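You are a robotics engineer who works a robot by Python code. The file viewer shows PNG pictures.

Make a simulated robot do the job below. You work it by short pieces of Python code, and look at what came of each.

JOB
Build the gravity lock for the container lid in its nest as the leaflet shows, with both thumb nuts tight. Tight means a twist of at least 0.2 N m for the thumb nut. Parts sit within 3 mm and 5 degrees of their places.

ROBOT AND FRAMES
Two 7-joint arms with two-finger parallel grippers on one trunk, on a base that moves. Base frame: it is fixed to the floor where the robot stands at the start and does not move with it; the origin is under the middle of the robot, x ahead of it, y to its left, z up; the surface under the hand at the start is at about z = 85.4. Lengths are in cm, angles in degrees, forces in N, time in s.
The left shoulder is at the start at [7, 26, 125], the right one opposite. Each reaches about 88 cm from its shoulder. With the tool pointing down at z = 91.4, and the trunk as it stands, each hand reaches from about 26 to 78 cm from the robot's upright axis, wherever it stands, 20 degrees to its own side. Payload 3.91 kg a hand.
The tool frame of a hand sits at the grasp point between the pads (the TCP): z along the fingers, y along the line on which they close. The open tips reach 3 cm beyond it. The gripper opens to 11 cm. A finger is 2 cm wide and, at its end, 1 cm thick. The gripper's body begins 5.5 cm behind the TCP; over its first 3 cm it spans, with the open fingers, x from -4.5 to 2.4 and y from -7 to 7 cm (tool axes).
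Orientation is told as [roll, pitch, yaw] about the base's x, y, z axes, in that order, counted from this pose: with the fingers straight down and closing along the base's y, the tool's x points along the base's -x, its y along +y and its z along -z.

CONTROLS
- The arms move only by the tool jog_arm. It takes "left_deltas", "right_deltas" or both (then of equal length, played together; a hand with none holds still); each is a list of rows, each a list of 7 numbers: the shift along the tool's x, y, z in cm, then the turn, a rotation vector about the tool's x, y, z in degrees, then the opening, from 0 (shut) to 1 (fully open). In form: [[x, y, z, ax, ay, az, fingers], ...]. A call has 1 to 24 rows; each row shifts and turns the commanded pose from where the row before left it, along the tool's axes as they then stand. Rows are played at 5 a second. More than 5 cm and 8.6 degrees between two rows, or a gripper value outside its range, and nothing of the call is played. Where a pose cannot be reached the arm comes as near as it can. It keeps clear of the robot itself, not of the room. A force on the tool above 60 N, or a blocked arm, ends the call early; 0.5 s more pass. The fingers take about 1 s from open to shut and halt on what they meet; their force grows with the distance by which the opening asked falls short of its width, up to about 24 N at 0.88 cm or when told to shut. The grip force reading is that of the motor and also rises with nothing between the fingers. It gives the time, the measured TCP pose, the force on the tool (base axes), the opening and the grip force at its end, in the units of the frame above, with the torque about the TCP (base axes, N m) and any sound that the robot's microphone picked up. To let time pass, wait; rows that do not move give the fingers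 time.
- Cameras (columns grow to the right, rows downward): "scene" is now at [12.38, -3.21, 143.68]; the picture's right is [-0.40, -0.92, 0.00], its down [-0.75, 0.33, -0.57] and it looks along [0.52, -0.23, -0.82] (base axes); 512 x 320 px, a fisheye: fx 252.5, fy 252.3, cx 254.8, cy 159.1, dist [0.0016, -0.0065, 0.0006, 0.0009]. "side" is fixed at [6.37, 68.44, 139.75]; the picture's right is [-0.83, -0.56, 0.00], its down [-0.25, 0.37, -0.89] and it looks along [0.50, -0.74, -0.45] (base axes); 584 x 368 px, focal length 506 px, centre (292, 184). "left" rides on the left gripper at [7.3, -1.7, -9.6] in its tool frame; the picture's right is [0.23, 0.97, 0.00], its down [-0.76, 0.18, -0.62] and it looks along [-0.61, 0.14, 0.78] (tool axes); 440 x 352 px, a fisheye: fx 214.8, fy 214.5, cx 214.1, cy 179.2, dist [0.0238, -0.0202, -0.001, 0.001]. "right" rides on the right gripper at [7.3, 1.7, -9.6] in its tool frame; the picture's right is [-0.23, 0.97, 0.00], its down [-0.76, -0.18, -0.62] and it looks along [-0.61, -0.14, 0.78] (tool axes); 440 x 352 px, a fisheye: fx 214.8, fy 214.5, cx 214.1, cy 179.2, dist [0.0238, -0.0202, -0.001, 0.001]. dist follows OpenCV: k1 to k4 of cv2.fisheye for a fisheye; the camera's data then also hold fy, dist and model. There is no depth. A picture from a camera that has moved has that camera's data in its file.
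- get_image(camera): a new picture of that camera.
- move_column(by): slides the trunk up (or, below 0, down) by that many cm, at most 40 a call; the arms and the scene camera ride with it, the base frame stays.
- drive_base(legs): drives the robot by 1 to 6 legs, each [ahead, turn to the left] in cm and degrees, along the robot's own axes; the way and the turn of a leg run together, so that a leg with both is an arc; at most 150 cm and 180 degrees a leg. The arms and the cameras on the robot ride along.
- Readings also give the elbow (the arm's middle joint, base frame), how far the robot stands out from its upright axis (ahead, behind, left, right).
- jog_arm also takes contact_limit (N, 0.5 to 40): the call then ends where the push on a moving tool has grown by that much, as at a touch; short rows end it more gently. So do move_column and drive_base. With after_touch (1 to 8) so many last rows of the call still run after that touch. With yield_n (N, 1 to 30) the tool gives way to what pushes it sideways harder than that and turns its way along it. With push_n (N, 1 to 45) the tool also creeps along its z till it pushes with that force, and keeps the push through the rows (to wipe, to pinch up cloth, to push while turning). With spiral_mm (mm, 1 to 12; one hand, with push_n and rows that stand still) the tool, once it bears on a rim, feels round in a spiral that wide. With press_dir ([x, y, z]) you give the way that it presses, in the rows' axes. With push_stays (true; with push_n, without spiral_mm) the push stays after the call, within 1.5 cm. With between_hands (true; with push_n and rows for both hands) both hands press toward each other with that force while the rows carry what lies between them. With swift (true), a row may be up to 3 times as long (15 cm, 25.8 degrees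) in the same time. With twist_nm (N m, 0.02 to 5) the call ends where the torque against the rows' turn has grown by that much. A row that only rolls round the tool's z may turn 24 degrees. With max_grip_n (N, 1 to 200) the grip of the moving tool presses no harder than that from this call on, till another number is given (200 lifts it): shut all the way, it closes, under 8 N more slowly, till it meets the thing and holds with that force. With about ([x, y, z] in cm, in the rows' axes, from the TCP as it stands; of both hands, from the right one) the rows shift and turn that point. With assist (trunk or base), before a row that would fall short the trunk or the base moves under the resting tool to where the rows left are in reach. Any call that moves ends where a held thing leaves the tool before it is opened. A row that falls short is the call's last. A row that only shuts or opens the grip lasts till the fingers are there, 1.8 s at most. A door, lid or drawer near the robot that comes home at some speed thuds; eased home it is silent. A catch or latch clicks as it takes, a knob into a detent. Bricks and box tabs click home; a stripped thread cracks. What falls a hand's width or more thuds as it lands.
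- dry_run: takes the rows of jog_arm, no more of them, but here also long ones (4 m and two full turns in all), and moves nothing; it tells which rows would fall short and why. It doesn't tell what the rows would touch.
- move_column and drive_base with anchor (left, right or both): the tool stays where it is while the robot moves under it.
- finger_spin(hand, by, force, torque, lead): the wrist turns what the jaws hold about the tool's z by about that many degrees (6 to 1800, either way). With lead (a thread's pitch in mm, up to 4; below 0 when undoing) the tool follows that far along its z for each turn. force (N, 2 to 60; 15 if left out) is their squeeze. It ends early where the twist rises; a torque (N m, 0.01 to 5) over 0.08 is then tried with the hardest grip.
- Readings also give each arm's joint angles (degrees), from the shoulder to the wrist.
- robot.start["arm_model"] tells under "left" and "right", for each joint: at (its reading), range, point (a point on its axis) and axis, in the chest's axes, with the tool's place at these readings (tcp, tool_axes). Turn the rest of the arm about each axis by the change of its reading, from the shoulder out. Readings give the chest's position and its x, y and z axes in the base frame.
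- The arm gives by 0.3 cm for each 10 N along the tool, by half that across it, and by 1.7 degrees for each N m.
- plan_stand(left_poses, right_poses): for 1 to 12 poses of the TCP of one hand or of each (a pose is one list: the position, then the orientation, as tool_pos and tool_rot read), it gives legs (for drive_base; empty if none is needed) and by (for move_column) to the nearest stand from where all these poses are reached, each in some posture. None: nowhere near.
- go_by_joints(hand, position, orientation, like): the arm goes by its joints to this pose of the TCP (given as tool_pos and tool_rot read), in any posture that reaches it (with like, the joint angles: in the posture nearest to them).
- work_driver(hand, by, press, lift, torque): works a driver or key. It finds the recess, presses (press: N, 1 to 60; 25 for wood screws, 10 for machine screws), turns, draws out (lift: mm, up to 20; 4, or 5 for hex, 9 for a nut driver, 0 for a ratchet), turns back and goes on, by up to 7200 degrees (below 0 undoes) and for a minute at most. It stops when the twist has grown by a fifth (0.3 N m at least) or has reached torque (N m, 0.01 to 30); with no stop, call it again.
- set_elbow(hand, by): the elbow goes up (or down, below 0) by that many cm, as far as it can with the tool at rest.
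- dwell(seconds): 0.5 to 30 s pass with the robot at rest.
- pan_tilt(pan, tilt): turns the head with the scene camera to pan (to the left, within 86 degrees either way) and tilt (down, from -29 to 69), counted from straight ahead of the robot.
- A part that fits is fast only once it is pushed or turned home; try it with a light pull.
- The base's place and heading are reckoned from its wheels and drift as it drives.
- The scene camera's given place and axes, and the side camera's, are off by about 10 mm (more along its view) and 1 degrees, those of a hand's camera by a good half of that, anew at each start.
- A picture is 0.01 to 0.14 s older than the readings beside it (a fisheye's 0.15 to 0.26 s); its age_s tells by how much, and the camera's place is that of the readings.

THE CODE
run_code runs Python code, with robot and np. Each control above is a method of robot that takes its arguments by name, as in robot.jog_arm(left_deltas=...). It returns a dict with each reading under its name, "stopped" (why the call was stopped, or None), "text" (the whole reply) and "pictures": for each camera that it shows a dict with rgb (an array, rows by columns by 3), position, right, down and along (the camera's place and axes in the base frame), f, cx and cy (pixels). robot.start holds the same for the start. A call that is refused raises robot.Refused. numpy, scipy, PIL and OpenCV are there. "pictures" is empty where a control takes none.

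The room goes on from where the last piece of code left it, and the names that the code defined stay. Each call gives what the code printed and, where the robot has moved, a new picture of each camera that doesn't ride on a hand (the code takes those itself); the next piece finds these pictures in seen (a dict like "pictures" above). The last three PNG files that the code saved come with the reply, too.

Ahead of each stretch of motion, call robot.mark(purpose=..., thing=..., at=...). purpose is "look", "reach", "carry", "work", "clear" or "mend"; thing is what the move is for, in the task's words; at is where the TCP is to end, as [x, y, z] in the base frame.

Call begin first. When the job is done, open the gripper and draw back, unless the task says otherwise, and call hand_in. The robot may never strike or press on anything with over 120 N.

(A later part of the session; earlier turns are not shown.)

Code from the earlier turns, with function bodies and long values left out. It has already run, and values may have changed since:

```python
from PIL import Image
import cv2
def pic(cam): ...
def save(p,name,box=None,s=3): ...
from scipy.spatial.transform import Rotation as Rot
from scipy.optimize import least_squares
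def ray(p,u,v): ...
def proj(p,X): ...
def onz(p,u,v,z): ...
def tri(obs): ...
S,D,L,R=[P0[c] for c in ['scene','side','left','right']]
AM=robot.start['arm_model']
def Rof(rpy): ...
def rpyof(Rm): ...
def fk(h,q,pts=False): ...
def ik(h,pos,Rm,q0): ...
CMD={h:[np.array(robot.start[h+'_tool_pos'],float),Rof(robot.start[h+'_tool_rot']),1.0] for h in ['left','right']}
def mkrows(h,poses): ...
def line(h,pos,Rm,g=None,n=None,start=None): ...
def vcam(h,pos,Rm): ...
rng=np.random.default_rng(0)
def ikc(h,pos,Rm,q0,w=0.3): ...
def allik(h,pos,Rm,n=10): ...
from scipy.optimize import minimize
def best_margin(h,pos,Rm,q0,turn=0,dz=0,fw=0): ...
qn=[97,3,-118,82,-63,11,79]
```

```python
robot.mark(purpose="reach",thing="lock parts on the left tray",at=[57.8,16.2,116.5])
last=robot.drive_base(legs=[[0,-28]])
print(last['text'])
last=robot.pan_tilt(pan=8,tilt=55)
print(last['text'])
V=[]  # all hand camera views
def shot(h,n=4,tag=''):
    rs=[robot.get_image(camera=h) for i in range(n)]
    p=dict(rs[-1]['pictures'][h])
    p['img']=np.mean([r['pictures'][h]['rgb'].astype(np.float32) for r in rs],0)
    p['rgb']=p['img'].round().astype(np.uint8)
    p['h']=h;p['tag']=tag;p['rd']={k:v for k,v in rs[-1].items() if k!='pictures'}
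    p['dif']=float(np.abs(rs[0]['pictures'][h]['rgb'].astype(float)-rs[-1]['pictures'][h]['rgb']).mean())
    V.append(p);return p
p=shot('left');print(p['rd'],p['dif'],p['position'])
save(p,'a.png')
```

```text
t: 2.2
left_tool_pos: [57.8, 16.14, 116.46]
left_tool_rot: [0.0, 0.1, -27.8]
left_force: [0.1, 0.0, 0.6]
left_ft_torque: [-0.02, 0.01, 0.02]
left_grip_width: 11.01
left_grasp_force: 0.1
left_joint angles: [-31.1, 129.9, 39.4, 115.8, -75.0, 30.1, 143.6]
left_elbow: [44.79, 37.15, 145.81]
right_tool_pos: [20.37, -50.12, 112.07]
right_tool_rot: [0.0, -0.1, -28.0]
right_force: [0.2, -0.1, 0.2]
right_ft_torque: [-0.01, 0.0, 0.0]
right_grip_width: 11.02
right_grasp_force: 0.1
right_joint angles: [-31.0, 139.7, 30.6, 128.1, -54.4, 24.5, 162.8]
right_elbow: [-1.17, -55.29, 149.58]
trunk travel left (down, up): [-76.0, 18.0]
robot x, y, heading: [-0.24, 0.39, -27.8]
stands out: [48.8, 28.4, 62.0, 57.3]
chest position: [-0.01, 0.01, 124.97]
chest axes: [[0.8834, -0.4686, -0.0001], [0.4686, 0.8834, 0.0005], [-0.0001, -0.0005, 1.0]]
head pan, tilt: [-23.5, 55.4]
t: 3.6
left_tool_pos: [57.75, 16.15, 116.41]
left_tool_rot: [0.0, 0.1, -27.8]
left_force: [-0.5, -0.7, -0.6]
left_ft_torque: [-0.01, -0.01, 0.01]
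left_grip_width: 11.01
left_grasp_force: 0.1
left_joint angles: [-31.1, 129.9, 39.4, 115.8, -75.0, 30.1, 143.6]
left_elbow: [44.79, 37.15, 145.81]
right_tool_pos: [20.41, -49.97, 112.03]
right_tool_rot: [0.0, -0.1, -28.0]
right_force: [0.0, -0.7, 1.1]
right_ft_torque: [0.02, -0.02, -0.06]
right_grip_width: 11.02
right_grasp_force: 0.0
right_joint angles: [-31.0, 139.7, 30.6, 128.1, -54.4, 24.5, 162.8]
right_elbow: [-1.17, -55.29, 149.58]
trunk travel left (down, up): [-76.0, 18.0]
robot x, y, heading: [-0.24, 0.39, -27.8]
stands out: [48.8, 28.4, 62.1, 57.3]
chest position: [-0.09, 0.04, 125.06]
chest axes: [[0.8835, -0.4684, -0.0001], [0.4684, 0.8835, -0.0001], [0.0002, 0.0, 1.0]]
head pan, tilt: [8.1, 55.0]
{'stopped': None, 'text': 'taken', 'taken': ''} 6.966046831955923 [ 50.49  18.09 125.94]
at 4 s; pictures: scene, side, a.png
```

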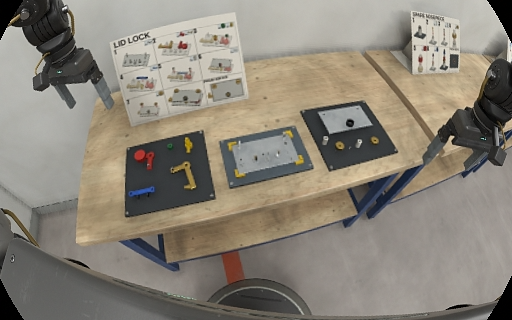

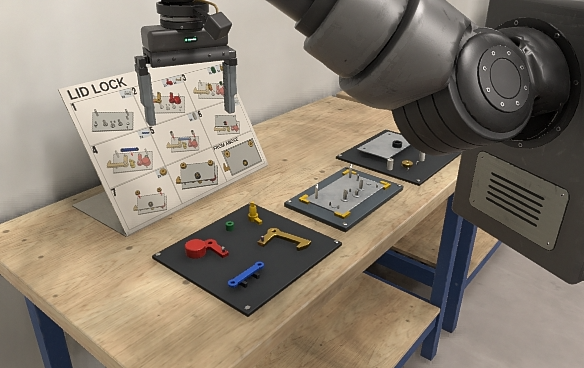

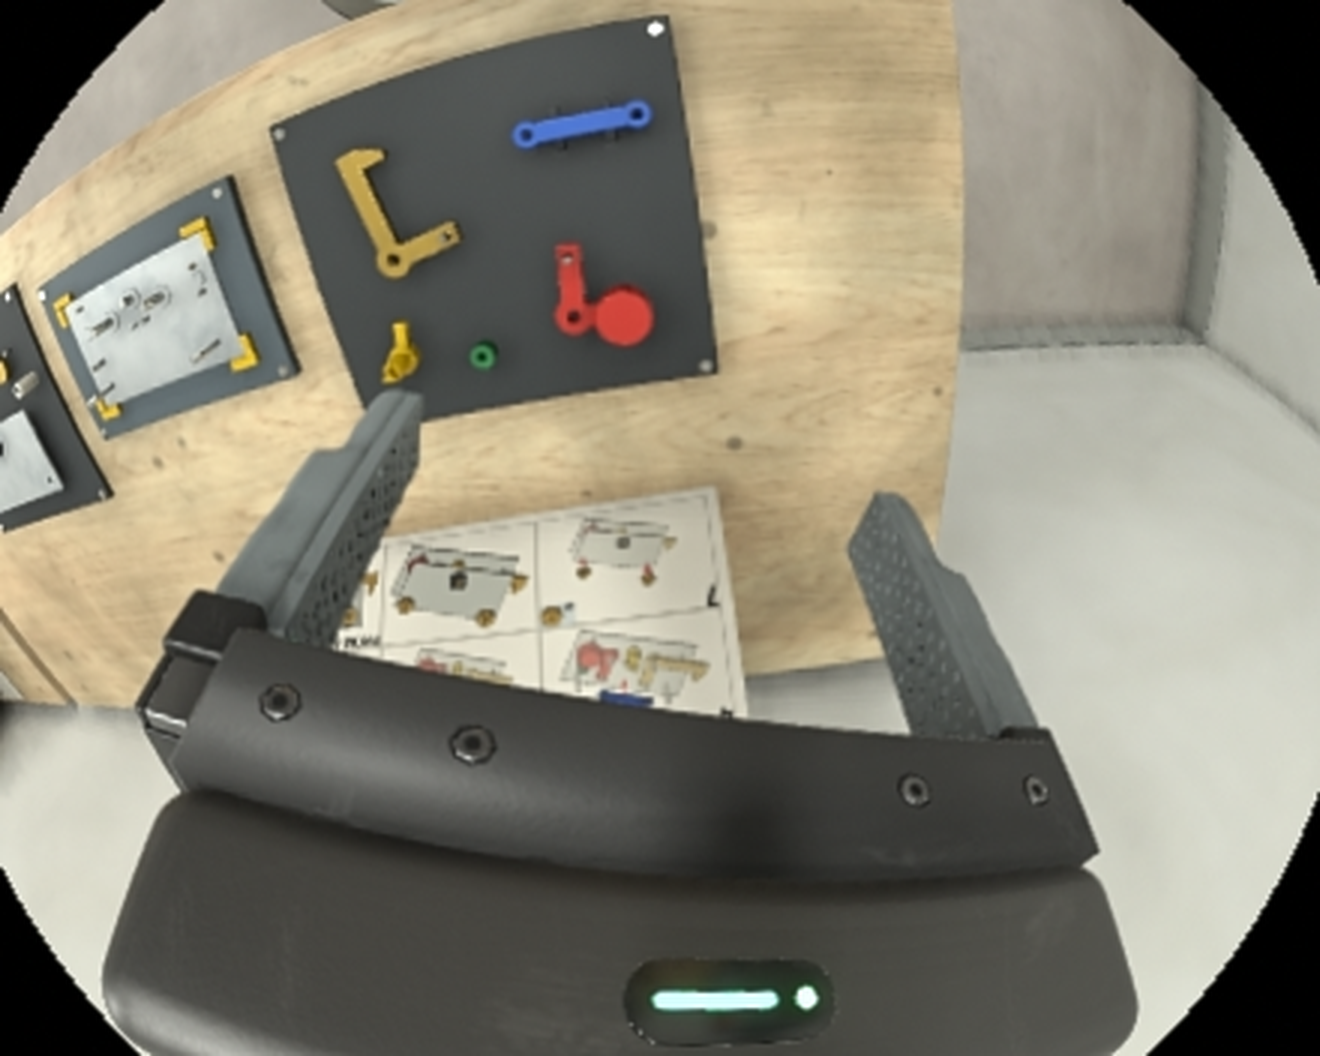

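```python
from PIL import ImageDraw
HEAD=-27.94
def W2C(pos,Rm):
    Rz=Rot.from_euler('z',-HEAD,degrees=True).as_matrix();return Rz@np.array(pos,float),Rz@Rm
def fkw(h,q):
    Rz=Rot.from_euler('z',HEAD,degrees=True).as_matrix();p,Rm,PP=fk(h,q,True);return Rz@p,Rz@Rm,PP@Rz.T
def shot(h,n=16,tag=''):
    rs=[robot.get_image(camera=h) for i in range(n)]
    p=dict(rs[-1]['pictures'][h])
    p['img']=np.mean([r['pictures'][h]['rgb'].astype(np.float32) for r in rs],0)
    p['rgb']=p['img'].round().astype(np.uint8)
    p['h']=h;p['tag']=tag;p['rd']={k:v for k,v in last.items() if k!='pictures'}
    if h in CMD:
        p['cmd']=[np.copy(c) for c in CMD[h]];V.append(p);p['i']=len(V)-1
    return p
V.clear()
for h in CMD: CMD[h]=[np.array(last[h+'_tool_pos']),Rof(last[h+'_tool_rot']),1.0]
p=shot('left',tag='turned');S1=shot('scene');D1=shot('side');pr=shot('right',tag='turned')
print(p['position'])
print(onz(p,714/3,488/3,85.4))
poly=[(388,392),(420,395),(420,470),(340,645),(500,680),(700,712),(912,735),(848,545),(878,492),(900,495),(940,565),(965,575),(1005,728),(1050,730),(1095,850),(1135,960),(1140,1056),(110,1056),(105,940),(185,790),(140,700),(195,595),(220,590),(315,450),(345,445)]
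m=np.ones((352,440),np.uint8);cv2.fillPoly(m,[(np.array(poly)/3).astype(np.int32)],0)
m[p['rgb'].max(2)<12]=0;m[0]=m[-1]=0;m[:,0]=m[:,-1]=0
mp=np.pad(m,200);sd=cv2.distanceTransform(mp,cv2.DIST_L2,5)-cv2.distanceTransform(1-mp,cv2.DIST_L2,5)
from scipy.ndimage import map_coordinates
BL=np.array([78.6,15.6,85.4]);ex=np.array([-0.07,-0.9975,0]);eu=np.array([0.51,-0.036,0.86]);en=np.cross(ex,eu)
def lf(a,b): return BL+np.multiply.outer(a,ex)+np.multiply.outer(b,eu)
def rect(p,fn,ar,br,s):
    a,b=np.meshgrid(np.arange(ar[0],ar[1],np.sign(ar[1]-ar[0])/s),np.arange(br[0],br[1],np.sign(br[1]-br[0])/s))
    uv=proj(p,fn(a,b)).astype(np.float32)
    return np.clip(cv2.remap(p['img'],uv[...,0],uv[...,1],cv2.INTER_LANCZOS4),0,255).astype(np.uint8)
save(rect(D1,lf,(-4,46),(33,-3),24),'a.png',s=1)
KP=np.array([lf(7.2+13.6*c+da,22-8.7*r+db) for r,c in [(0,1),(0,2),(1,0),(1,1)] for da in np.linspace(-4.5,4.5,5) for db in (-2.8,0,2.8)])
def cost(x):
    Rm=Rot.from_rotvec(x[3:]/30).as_matrix()@Rot.from_euler('y',-75,degrees=True).as_matrix()@Rof((0,0,180));pos=x[:3]
    c=vcam('left',pos,Rm);uv=proj(c,KP)+200
    d=map_coordinates(sd,[uv[:,1],uv[:,0]],order=1,mode='nearest')
    r=np.linalg.norm(KP-c['position'],axis=1);cs=((c['position']-KP)@en)/r
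    tips=np.array([pos+Rm@[0,s*6.5,3] for s in(-1,1)]);cl=((tips-BL)@en).min()
    return np.mean(r/np.sqrt(np.abs(cs)))+0.3*np.maximum(0,3-d).sum()+5*max(0,5.5-cl)
from scipy.optimize import differential_evolution
s=differential_evolution(cost,[(60,85),(-15,10),(95,115),(-15,15),(-15,15),(-15,15)],seed=1,maxiter=120,popsize=15)
x=s.x;Rl=Rot.from_rotvec(x[3:]/30).as_matrix()@Rot.from_euler('y',-75,degrees=True).as_matrix()@Rof((0,0,180));pl=x[:3]
print(s.fun,pl,rpyof(Rl),Rl,vcam('left',pl,Rl)['position'])
for q in allik('left',*W2C(pl,Rl)): print(q.round(),fkw('left',q)[2][3:].round().tolist())
```

```text
[ 50.49  18.09 125.94]
[78.42 16.39 85.4 ]
23.92173760308175 [ 76.87  -5.95 101.75] [  14.64   68.69 -168.11] [[ 0.36 -0.03  0.93]
 [ 0.07 -1.   -0.06]
 [ 0.93  0.09 -0.35]] [ 70.78  -3.02 111.73]
[ 31.  -7.  -7.  94.  51. -46. 154.] [[36.0, 5.0, 95.0], [52.0, -7.0, 106.0], [59.0, -5.0, 108.0], [64.0, -5.0, 107.0]]
[ 71.  39. -84.  97. -25. -79. -57.] [[55.0, 25.0, 115.0], [59.0, 2.0, 112.0], [59.0, -5.0, 108.0], [64.0, -5.0, 107.0]]
at 4 s; pictures: a.png
```

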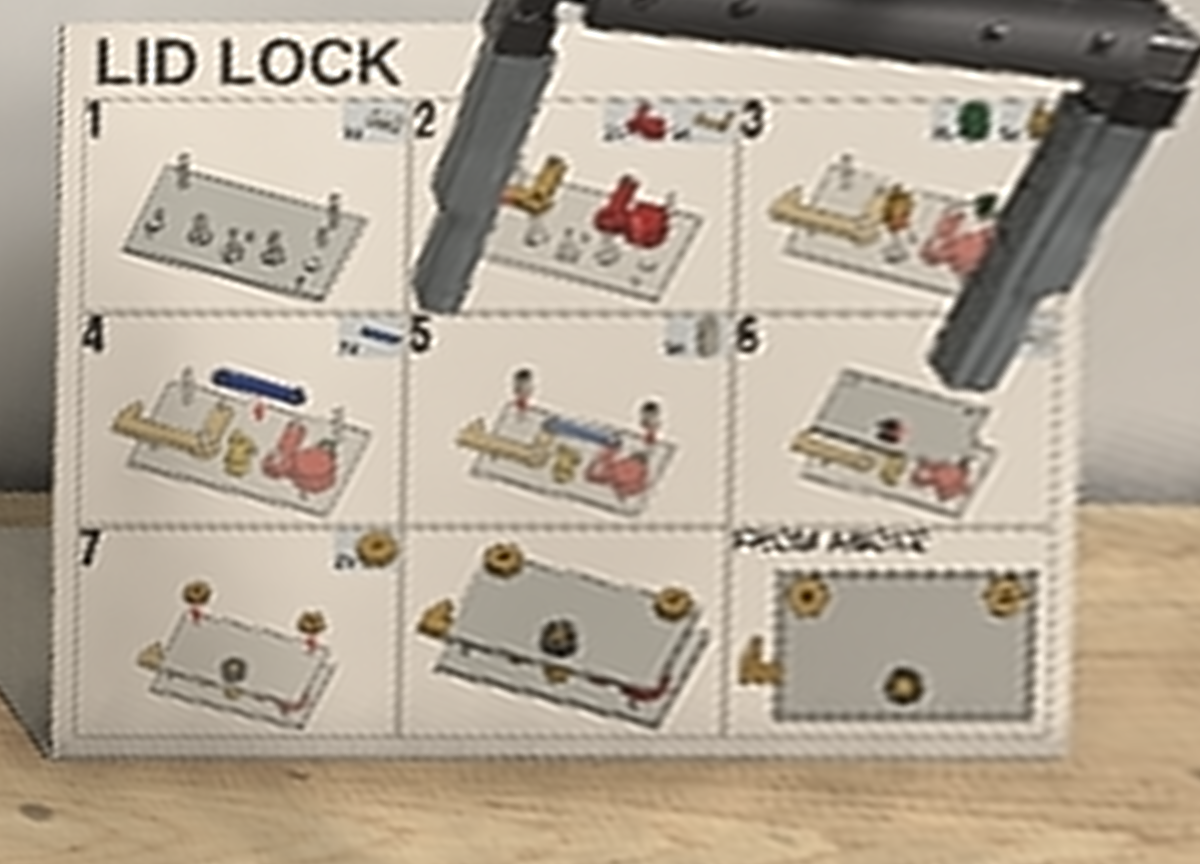

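```python
q0=np.array(last['left_joint angles'])
pa=pl+np.array([-6,4,4])
for pp in (pl,pa):
    q1,e=ikc('left',*W2C(pp,Rl),[71,39,-84,97,-25,-79,-57]);print(q1,e)
    for t in np.linspace(0,1,11):
        p_,R_,PP=fkw('left',q0+(q1-q0)*t);print(round(t,1),p_.round(),((p_-BL)@en).round(1),PP[3].round())
```

```text
[ 70.79  39.01 -84.36  96.53 -25.41 -79.42 -57.01] 0.0011628839965852635
0.0 [ 58.  16. 117.] 33.8 [ 45.  37. 146.]
0.1 [ 62.  22. 116.] 29.8 [ 42.  43. 143.]
0.2 [ 66.  27. 114.] 25.9 [ 40.  48. 139.]
0.3 [ 69.  30. 110.] 21.8 [ 38.  51. 133.]
0.4 [ 71.  31. 105.] 17.5 [ 38.  52. 127.]
0.5 [ 73.  29. 101.] 13.2 [ 40.  51. 121.]
0.6 [75. 24. 97.] 9.3 [ 42.  48. 117.]
0.7 [77. 17. 95.] 6.6 [ 45.  44. 113.]
0.8 [77.  9. 95.] 5.5 [ 49.  38. 112.]
0.9 [78.  1. 97.] 6.1 [ 52.  31. 112.]
1.0 [ 77.  -6. 102.] 8.5 [ 55.  25. 115.]
[ 53.61  43.41 -58.22 115.3  -26.08 -91.58 -73.48] 0.0025551225222778576
0.0 [ 58.  16. 117.] 33.8 [ 45.  37. 146.]
0.1 [ 62.  21. 116.] 30.0 [ 42.  43. 143.]
0.2 [ 65.  25. 114.] 26.5 [ 40.  47. 139.]
0.3 [ 68.  27. 112.] 23.1 [ 39.  50. 134.]
0.4 [ 70.  28. 109.] 19.8 [ 39.  52. 129.]
0.5 [ 72.  27. 106.] 16.7 [ 39.  51. 123.]
0.6 [ 73.  23. 104.] 14.1 [ 41.  50. 118.]
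0.7 [ 74.  18. 102.] 12.4 [ 43.  46. 113.]
0.8 [ 74.  12. 102.] 12.0 [ 46.  41. 110.]
0.9 [ 73.   5. 103.] 13.2 [ 49.  36. 109.]
1.0 [ 71.  -2. 106.] 16.0 [ 51.  29. 109.]
at 4 s; pictures: none, as the robot has not moved
```

```python
def show(h,r=None):
    r=r or last
    print('t',r['t'],'stop:',r['stopped'],'| pos',r[h+'_tool_pos'],'rot',r[h+'_tool_rot'],'F',r[h+'_force'],'T',r[h+'_ft_torque'],'w',r[h+'_grip_width'],'gf',r[h+'_grasp_force'],'\n   q',r[h+'_joint angles'],'cmd',CMD[h][0],rpyof(CMD[h][1]),'chest z',r['chest position'][2],{k:v for k,v in r.items() if k not in robot.start})
def play(h,poses,**kw):
    global last
    for i in range(0,len(poses),24):
        ch=poses[i:i+24]
        last=robot.jog_arm(**{h+'_deltas':mkrows(h,ch)},**kw)
        CMD[h]=[np.array(ch[-1][0],float),ch[-1][1],ch[-1][2]]
        if last['stopped']:
            CMD[h]=[np.array(last[h+'_tool_pos']),Rof(last[h+'_tool_rot']),ch[-1][2]];break
    show(h);return last
Ra=Rot.from_euler('y',-45,degrees=True).as_matrix()@Rof((0,0,-150));pa=np.array([71,0,106.])
q1,e=ikc('left',*W2C(pa,Ra),[90,39,-110,97,-35,-50,-20]);print(q1,e)
cl=[(((fkw('left',q0+(q1-q0)*t)[0]-BL)@en),fkw('left',q0+(q1-q0)*t)[0][2]) for t in np.linspace(0,1,11)];print(np.min(cl,0))
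assert np.min(cl,0)[0]>10
robot.mark(purpose="look",thing="leaflet",at=pl.tolist())
last=robot.go_by_joints(hand='left',position=pa.tolist(),orientation=rpyof(Ra).tolist(),like=q1.tolist())
CMD['left']=[pa,Ra,1.0];show('left')
shot('left',tag='toleaf')
if not last['stopped']:
    play('left',line('left',pl,Rl));print(last['text'],last['pictures'].keys())
    p=shot('left',32,tag='leaf');save(p,'a.png');save(rect(p,lf,(-2,44),(31,-1),30),'b.png',s=1)
```

```text
[ 114.56   30.42 -127.73  107.79  -70.02  -31.2    43.27] 0.0037601740589217
[16.11 92.35]
t 9.3 stop: None | pos [70.99, 0.08, 106.07] rot [26.5, 37.9, -141.0] F [-0.2, -0.6, 0.2] T [0.0, 0.0, -0.05] w 11.01 gf 0.0 
   q [114.5, 30.6, -127.3, 107.9, -70.4, -31.3, 43.1] cmd [ 71.   0. 106.] [  26.57   37.76 -140.77] chest z 125.03 {}
t 10.9 stop: None | pos [76.74, -5.88, 101.92] rot [14.4, 68.5, -168.1] F [-0.2, 0.4, 0.8] T [-0.01, 0.01, 0.03] w 11.01 gf 0.1 
   q [99.9, 22.2, -129.1, 92.6, -62.1, -61.3, 13.8] cmd [ 76.87  -5.95 101.75] [  14.64   68.69 -168.11] chest z 125.03 {"left joints allow a turn about the tool's z of": [200.0, -360.0]}
t: 10.9
left_tool_pos: [76.74, -5.88, 101.92]
left_tool_rot: [14.4, 68.5, -168.1]
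left_force: [-0.2, 0.4, 0.8]
left_ft_torque: [-0.01, 0.01, 0.03]
left_grip_width: 11.01
left_grasp_force: 0.1
left_joint angles: [99.9, 22.2, -129.1, 92.6, -62.1, -61.3, 13.8]
left_elbow: [55.72, 13.7, 129.27]
right_tool_pos: [20.39, -49.96, 112.04]
right_tool_rot: [0.0, -0.1, -28.0]
right_force: [-0.8, 0.3, -0.5]
right_ft_torque: [-0.03, 0.02, -0.01]
right_grip_width: 11.02
right_grasp_force: 0.1
right_joint angles: [-31.0, 139.7, 30.6, 128.1, -54.4, 24.5, 162.8]
right_elbow: [-1.17, -55.29, 149.58]
left joints allow a turn about the tool's z of: [200.0, -360.0]
trunk travel left (down, up): [-76.0, 18.0]
robot x, y, heading: [-0.24, 0.39, -27.8]
stands out: [76.3, 28.4, 46.2, 57.2]
chest position: [-0.1, 0.05, 125.03]
chest axes: [[0.8835, -0.4684, 0.0], [0.4684, 0.8835, -0.0001], [0.0, 0.0001, 1.0]]
head pan, tilt: [8.1, 55.0] dict_keys([])
at 11 s; pictures: scene, side, a.png, b.png
```

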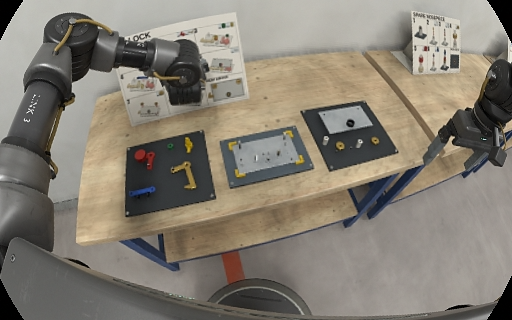

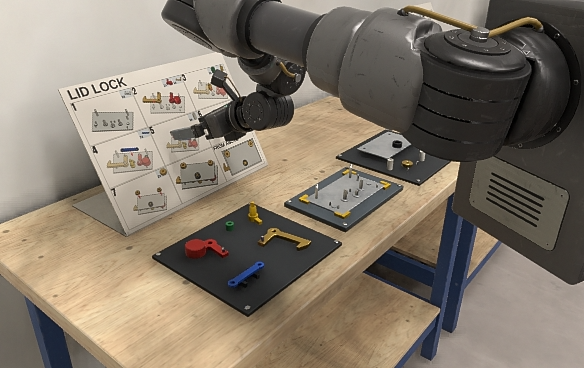

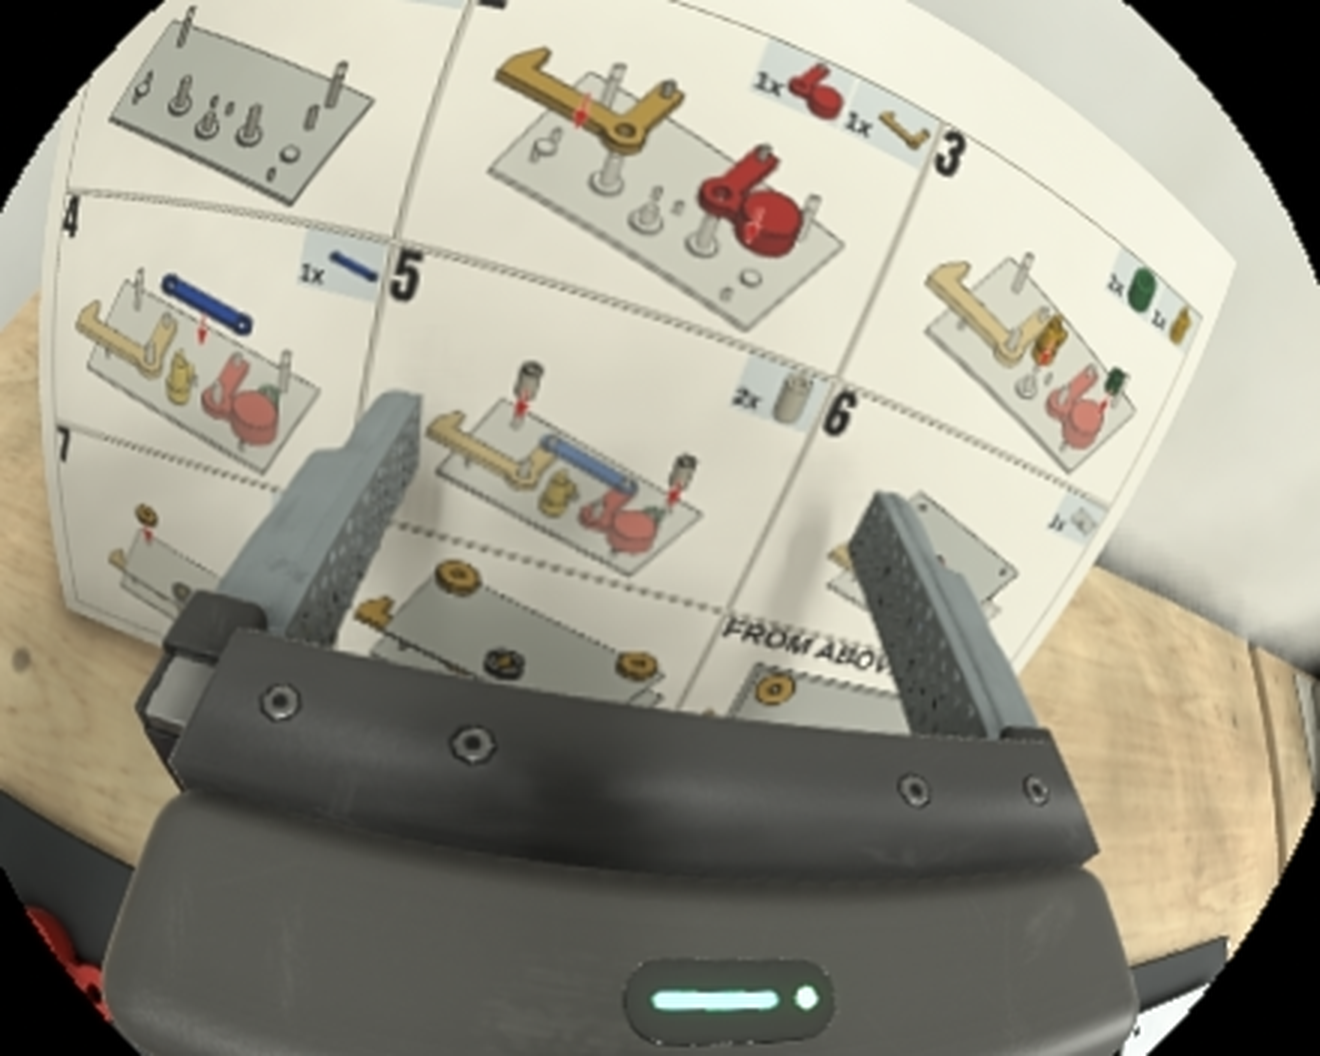

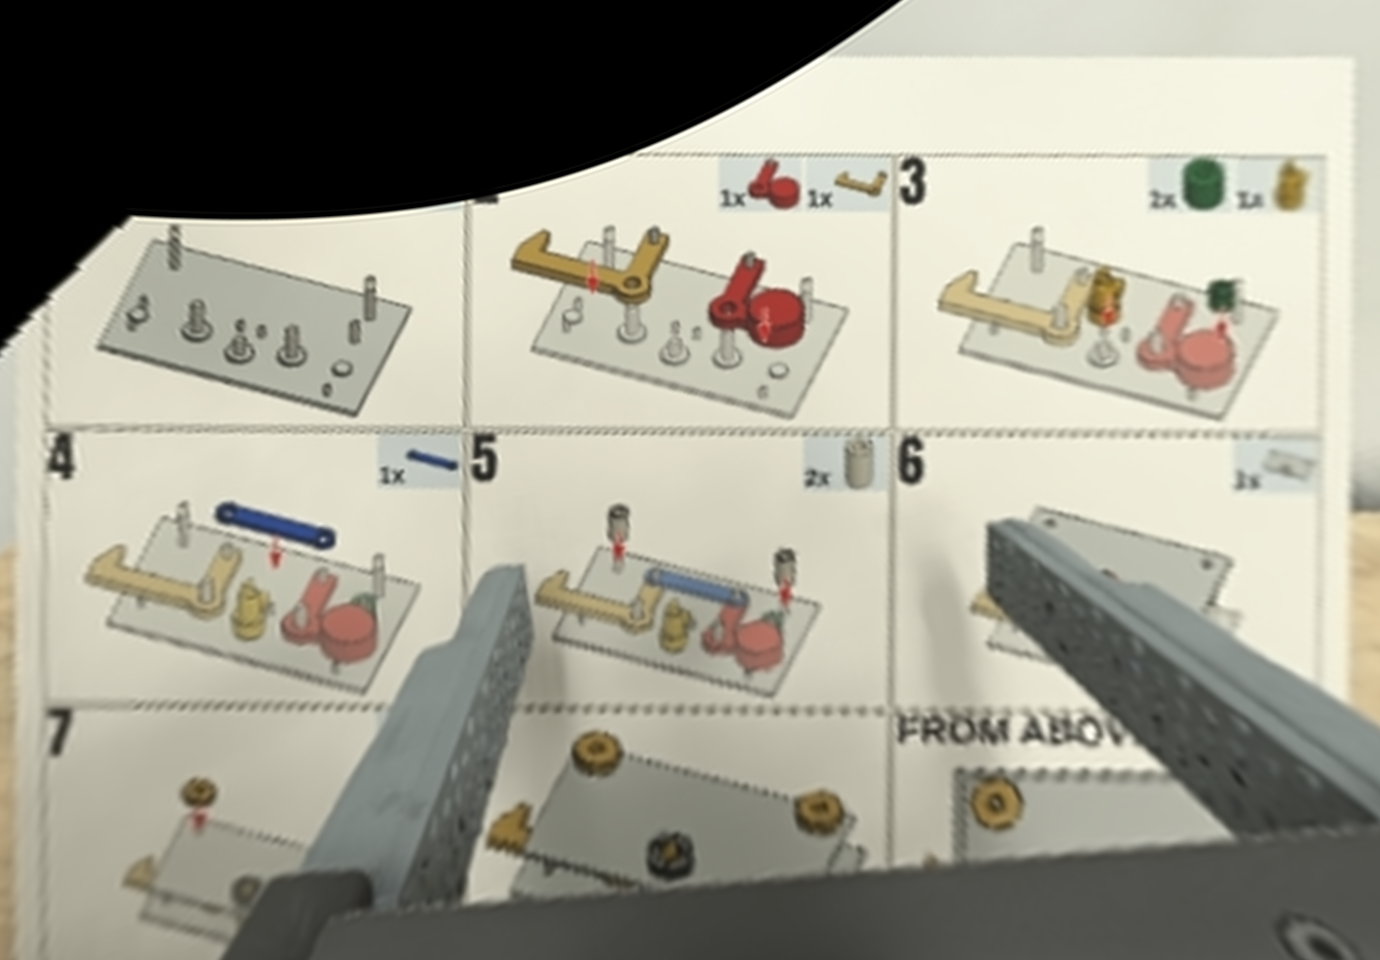

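```python
save(rect(p,lf,(28,43),(26.5,16.5),90),'a.png',s=1)
save(np.vstack([rect(p,lf,(0,13),(15,7.5),80),rect(p,lf,(14,27),(15,7.5),80)]),'b.png',s=1)
save(rect(V[2],lf,(-2,44),(25,-1),30),'c.png',s=1)
```

```text
at 11 s; pictures: a.png, b.png, c.png
```

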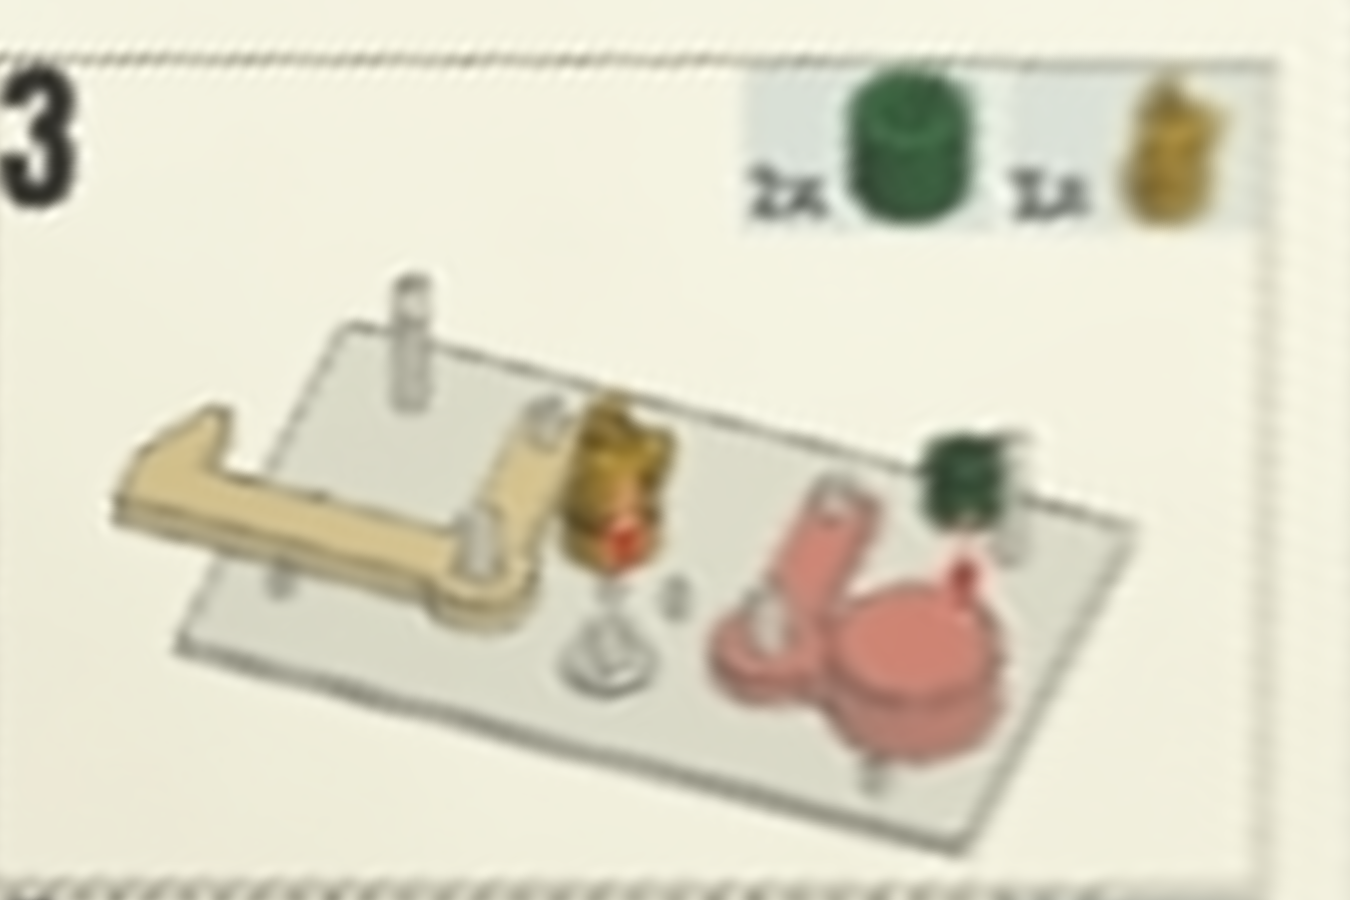

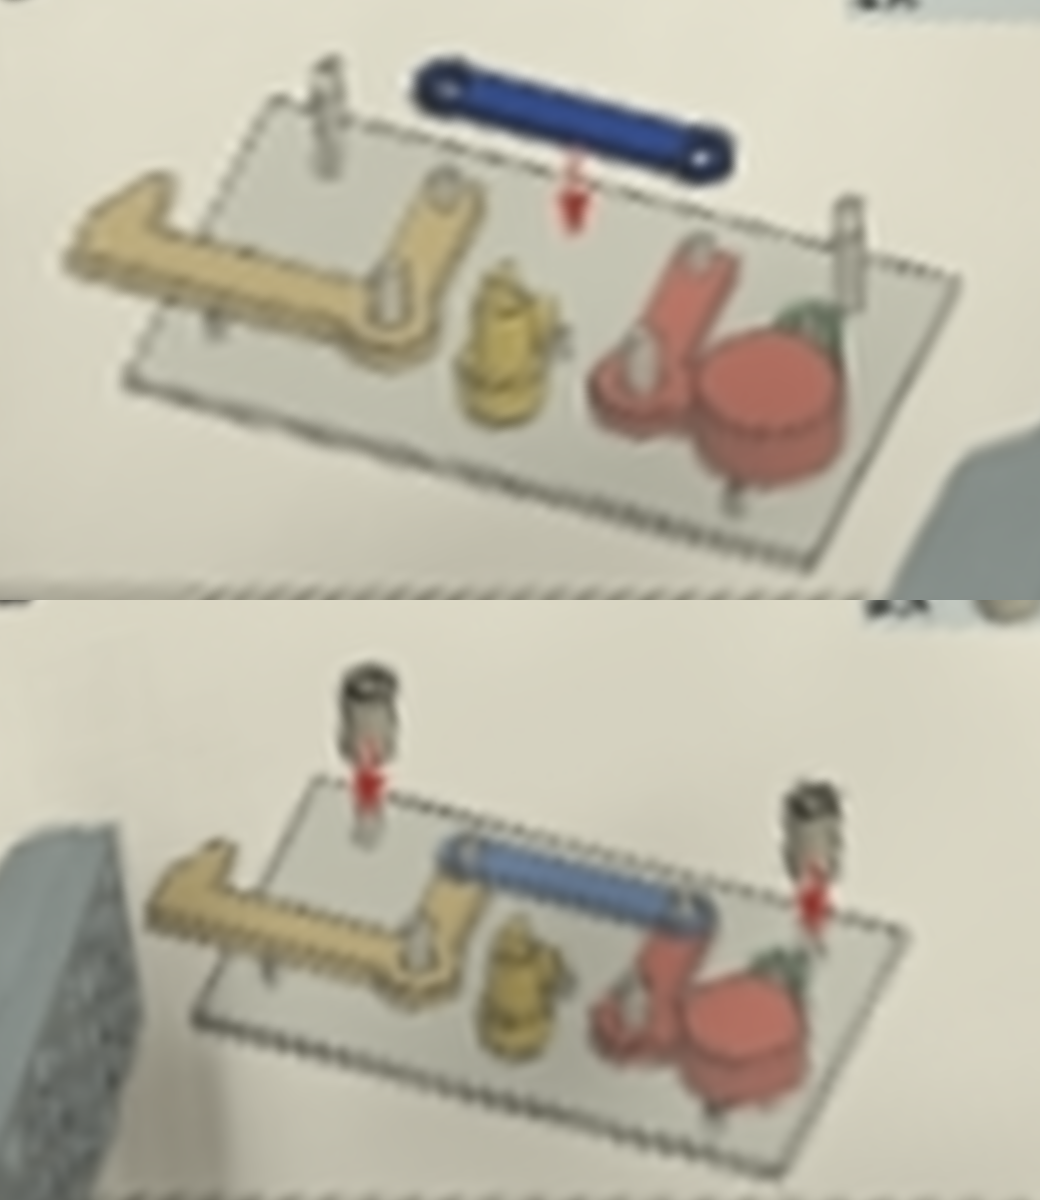

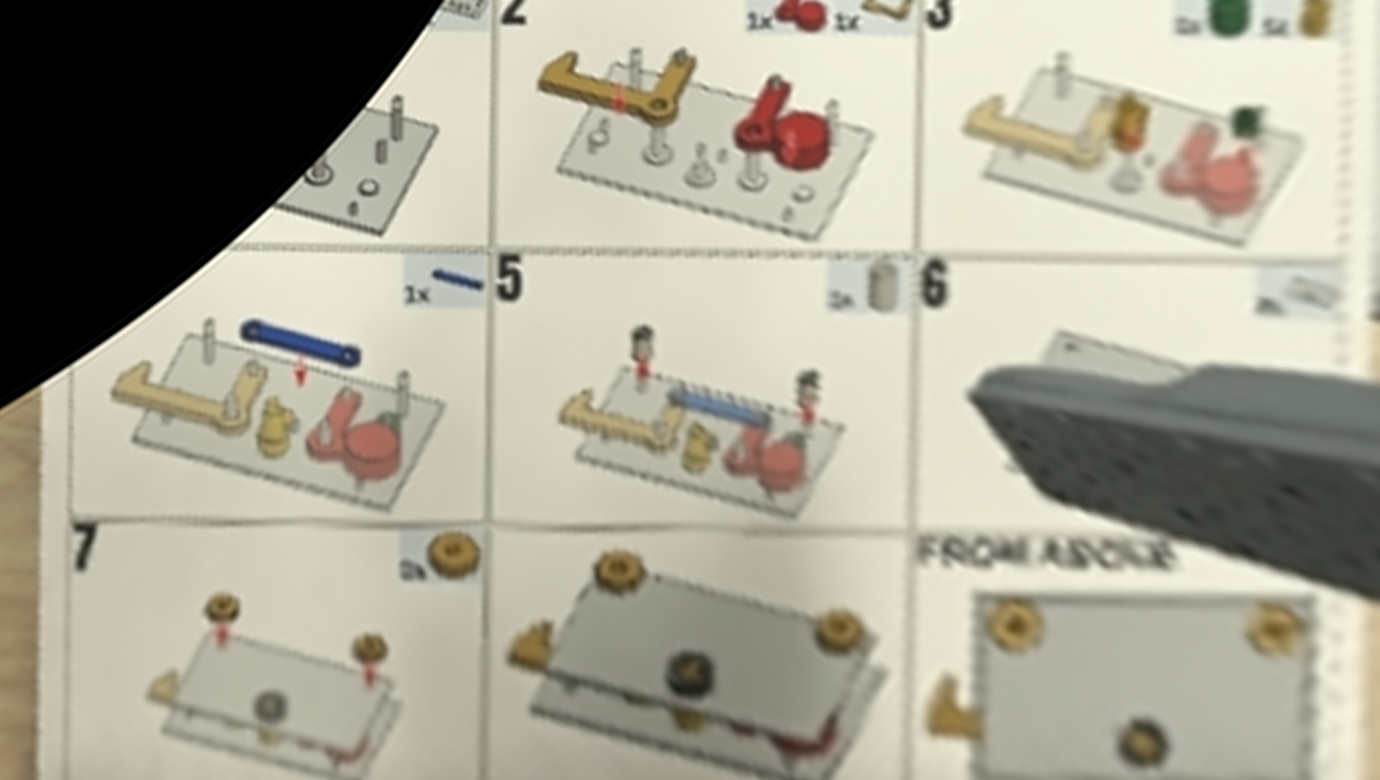

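```python
def top(p,z,xr,yr,s,name=None,grid=1,marks=()):
    # picture: up=+x, left=+y
    fn=lambda a,b:np.stack([b,a,np.full_like(a,z)],-1)
    im=Image.fromarray(rect(p,fn,(yr[1],yr[0]),(xr[1],xr[0]),s));d=ImageDraw.Draw(im,'RGBA')
    if grid:
        for x in np.arange(np.ceil(xr[0]/grid)*grid,xr[1],grid):
            v=(xr[1]-x)*s;d.line([(0,v),(im.width,v)],fill=(0,255,255,50));d.text((2,v),f'{x:g}',fill=(255,255,0,255))
        for y in np.arange(np.ceil(yr[0]/grid)*grid,yr[1],grid):
            u=(yr[1]-y)*s;d.line([(u,0),(u,im.height)],fill=(0,255,255,50));d.text((u+2,2),f'{y:g}',fill=(255,255,0,255))
    for (x,y,r) in marks:
        u,v=(yr[1]-y)*s,(xr[1]-x)*s;d.ellipse([u-r*s,v-r*s,u+r*s,v+r*s],outline=(255,0,255,255))
    if name: im.save(name)
    return im
top(V[0],86.5,(39,70),(-36,23),24,'a.png',2)
top(S1,86.5,(34,70),(-68,23),16,'b.png',5)
```

```text
at 11 s; pictures: a.png, b.png
```

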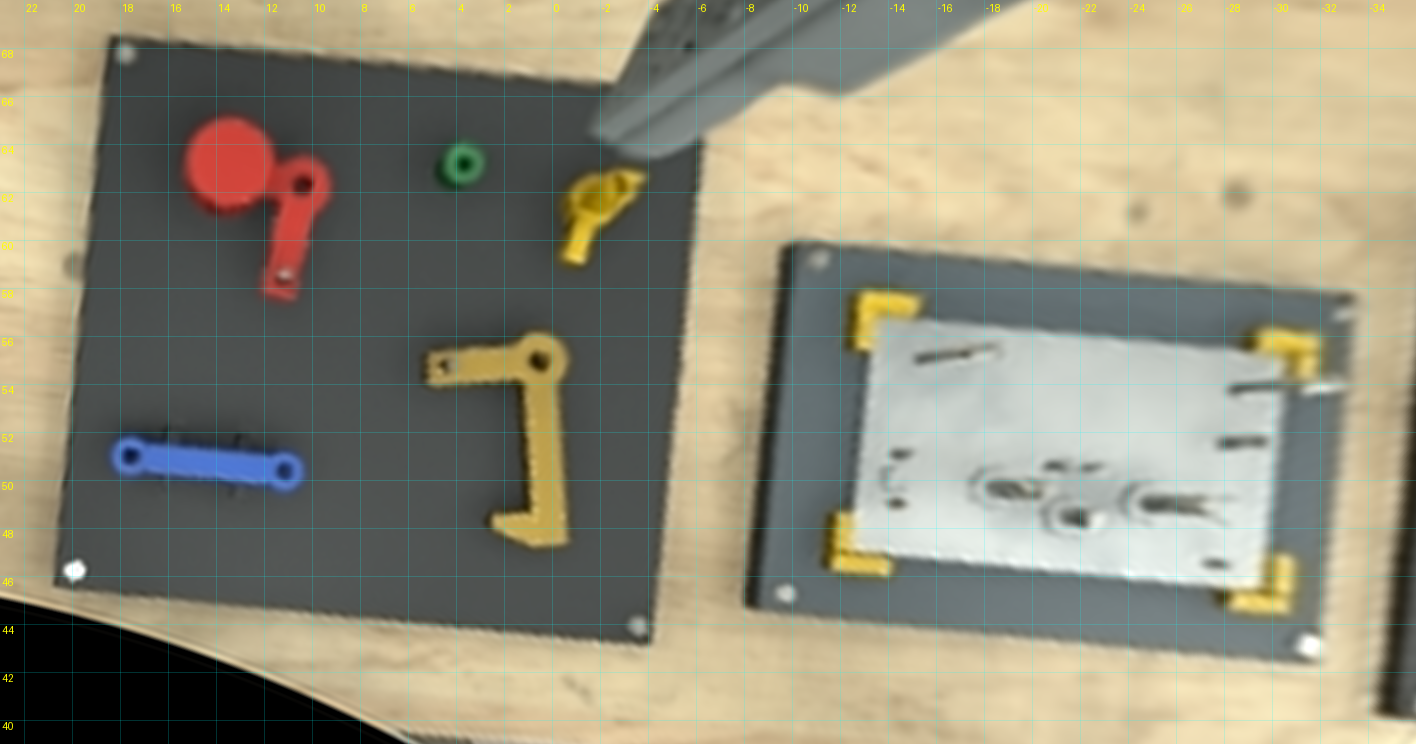

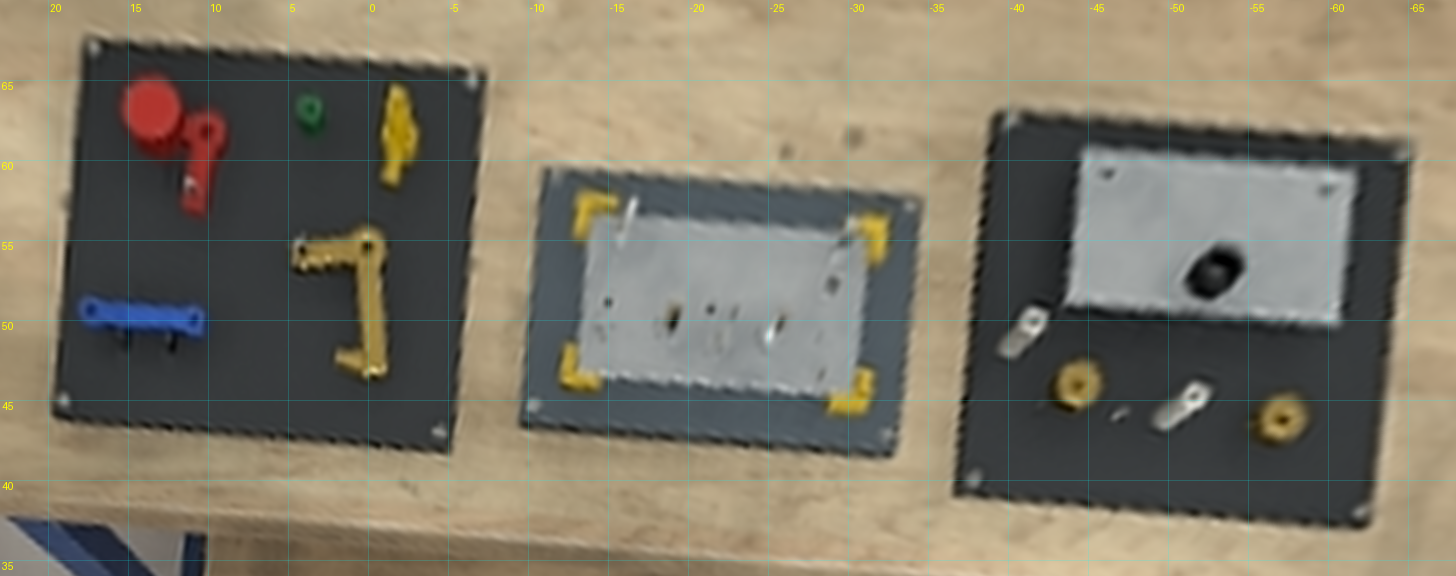

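```python
from scipy.interpolate import BSpline
def path(h,via,Rm=None,g=None,v=3.5,w=7.5,rot_span=(0,1),g_span=(0,1),n=None):
    # smooth path: quadratic B-spline with the via points as control points, eased ends
    p0,Ra,g0=CMD[h];Rm=Ra if Rm is None else Rm;g=g0 if g is None else g
    C=np.array([p0,*via],float);k=min(2,len(C)-1)
    sp=BSpline(np.r_[[0]*k,np.linspace(0,1,len(C)-k+1),[1]*k],C,k)
    X=sp(np.linspace(0,1,400));sl=np.r_[0,np.cumsum(np.linalg.norm(np.diff(X,axis=0),axis=1))];u=sl/max(sl[-1],1e-9) if sl[-1]>1e-6 else np.linspace(0,1,400)
    if isinstance(Rm,tuple):
        Rm,dy=Rm;Rz=Rot.from_euler('z',dy,degrees=True).as_matrix()
    else: dy=0;Rz=np.eye(3)
    rv=Rot.from_matrix((Rz@Ra).T@Rm).as_rotvec();ang=abs(dy)+np.degrees(np.linalg.norm(rv))
    fr=np.clip((u-rot_span[0])/(rot_span[1]-rot_span[0]),0,1);fg=np.clip((u-g_span[0])/(g_span[1]-g_span[0]),0,1)
    T=np.r_[0,np.cumsum(np.maximum(np.diff(sl)/v,np.diff(fr)*ang/w)+1e-9)]
    if n is None: n=int(np.ceil(T[-1]+1.2))
    wt=np.ones(n);wt[0]*=.5;wt[-1]*=.35;tt=np.cumsum(wt)/wt.sum()*T[-1]
    out=[]
    for t in tt:
        f=np.interp(t,T,fr)
        out.append((np.array([np.interp(t,T,X[:,j]) for j in range(3)]),Rot.from_euler('z',dy*f,degrees=True).as_matrix()@Ra@Rot.from_rotvec(rv*f).as_matrix(),g0+(g-g0)*np.interp(t,T,fg)))
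    return out
def Y(y): return Rof((0,0,y))
robot.mark(purpose="reach",thing="hook",at=[52.5,0.5,89.2])
play('left',path('left',[(58,-2,102)],Y(-176),0.5))
pa=shot('left',tag='tray high')
play('left',path('left',[(53,0.4,101),(52.5,0.5,95)],Y(-176),0.33))
pb=shot('left',tag='over hook')
save(pa,'a.png');save(pb,'b.png')
```

```text
t 13.7 stop: None | pos [57.93, -1.92, 101.99] rot [0.1, 0.1, -176.0] F [0.0, 0.0, 0.7] T [0.0, 0.0, -0.03] w 5.42 gf 0.2 
   q [109.9, 32.7, -115.5, 104.8, -71.7, 12.5, 12.4] cmd [ 58.  -2. 102.] [  -0.    0. -176.] chest z 125.03 {"left joints allow a turn about the tool's z of": [190.0, -160.0]}
t 15.4 stop: None | pos [52.47, 0.44, 94.96] rot [0.0, 0.2, -176.0] F [0.4, 0.5, -0.1] T [0.02, 0.01, -0.02] w 3.51 gf 0.1 
   q [102.7, 34.9, -117.7, 116.8, -67.3, 0.4, 21.4] cmd [52.5  0.5 95. ] [   0.    0. -176.] chest z 125.03 {"left joints allow a turn about the tool's z of": [190.0, -150.0]}
at 15 s; pictures: scene, side, a.png, b.png
```

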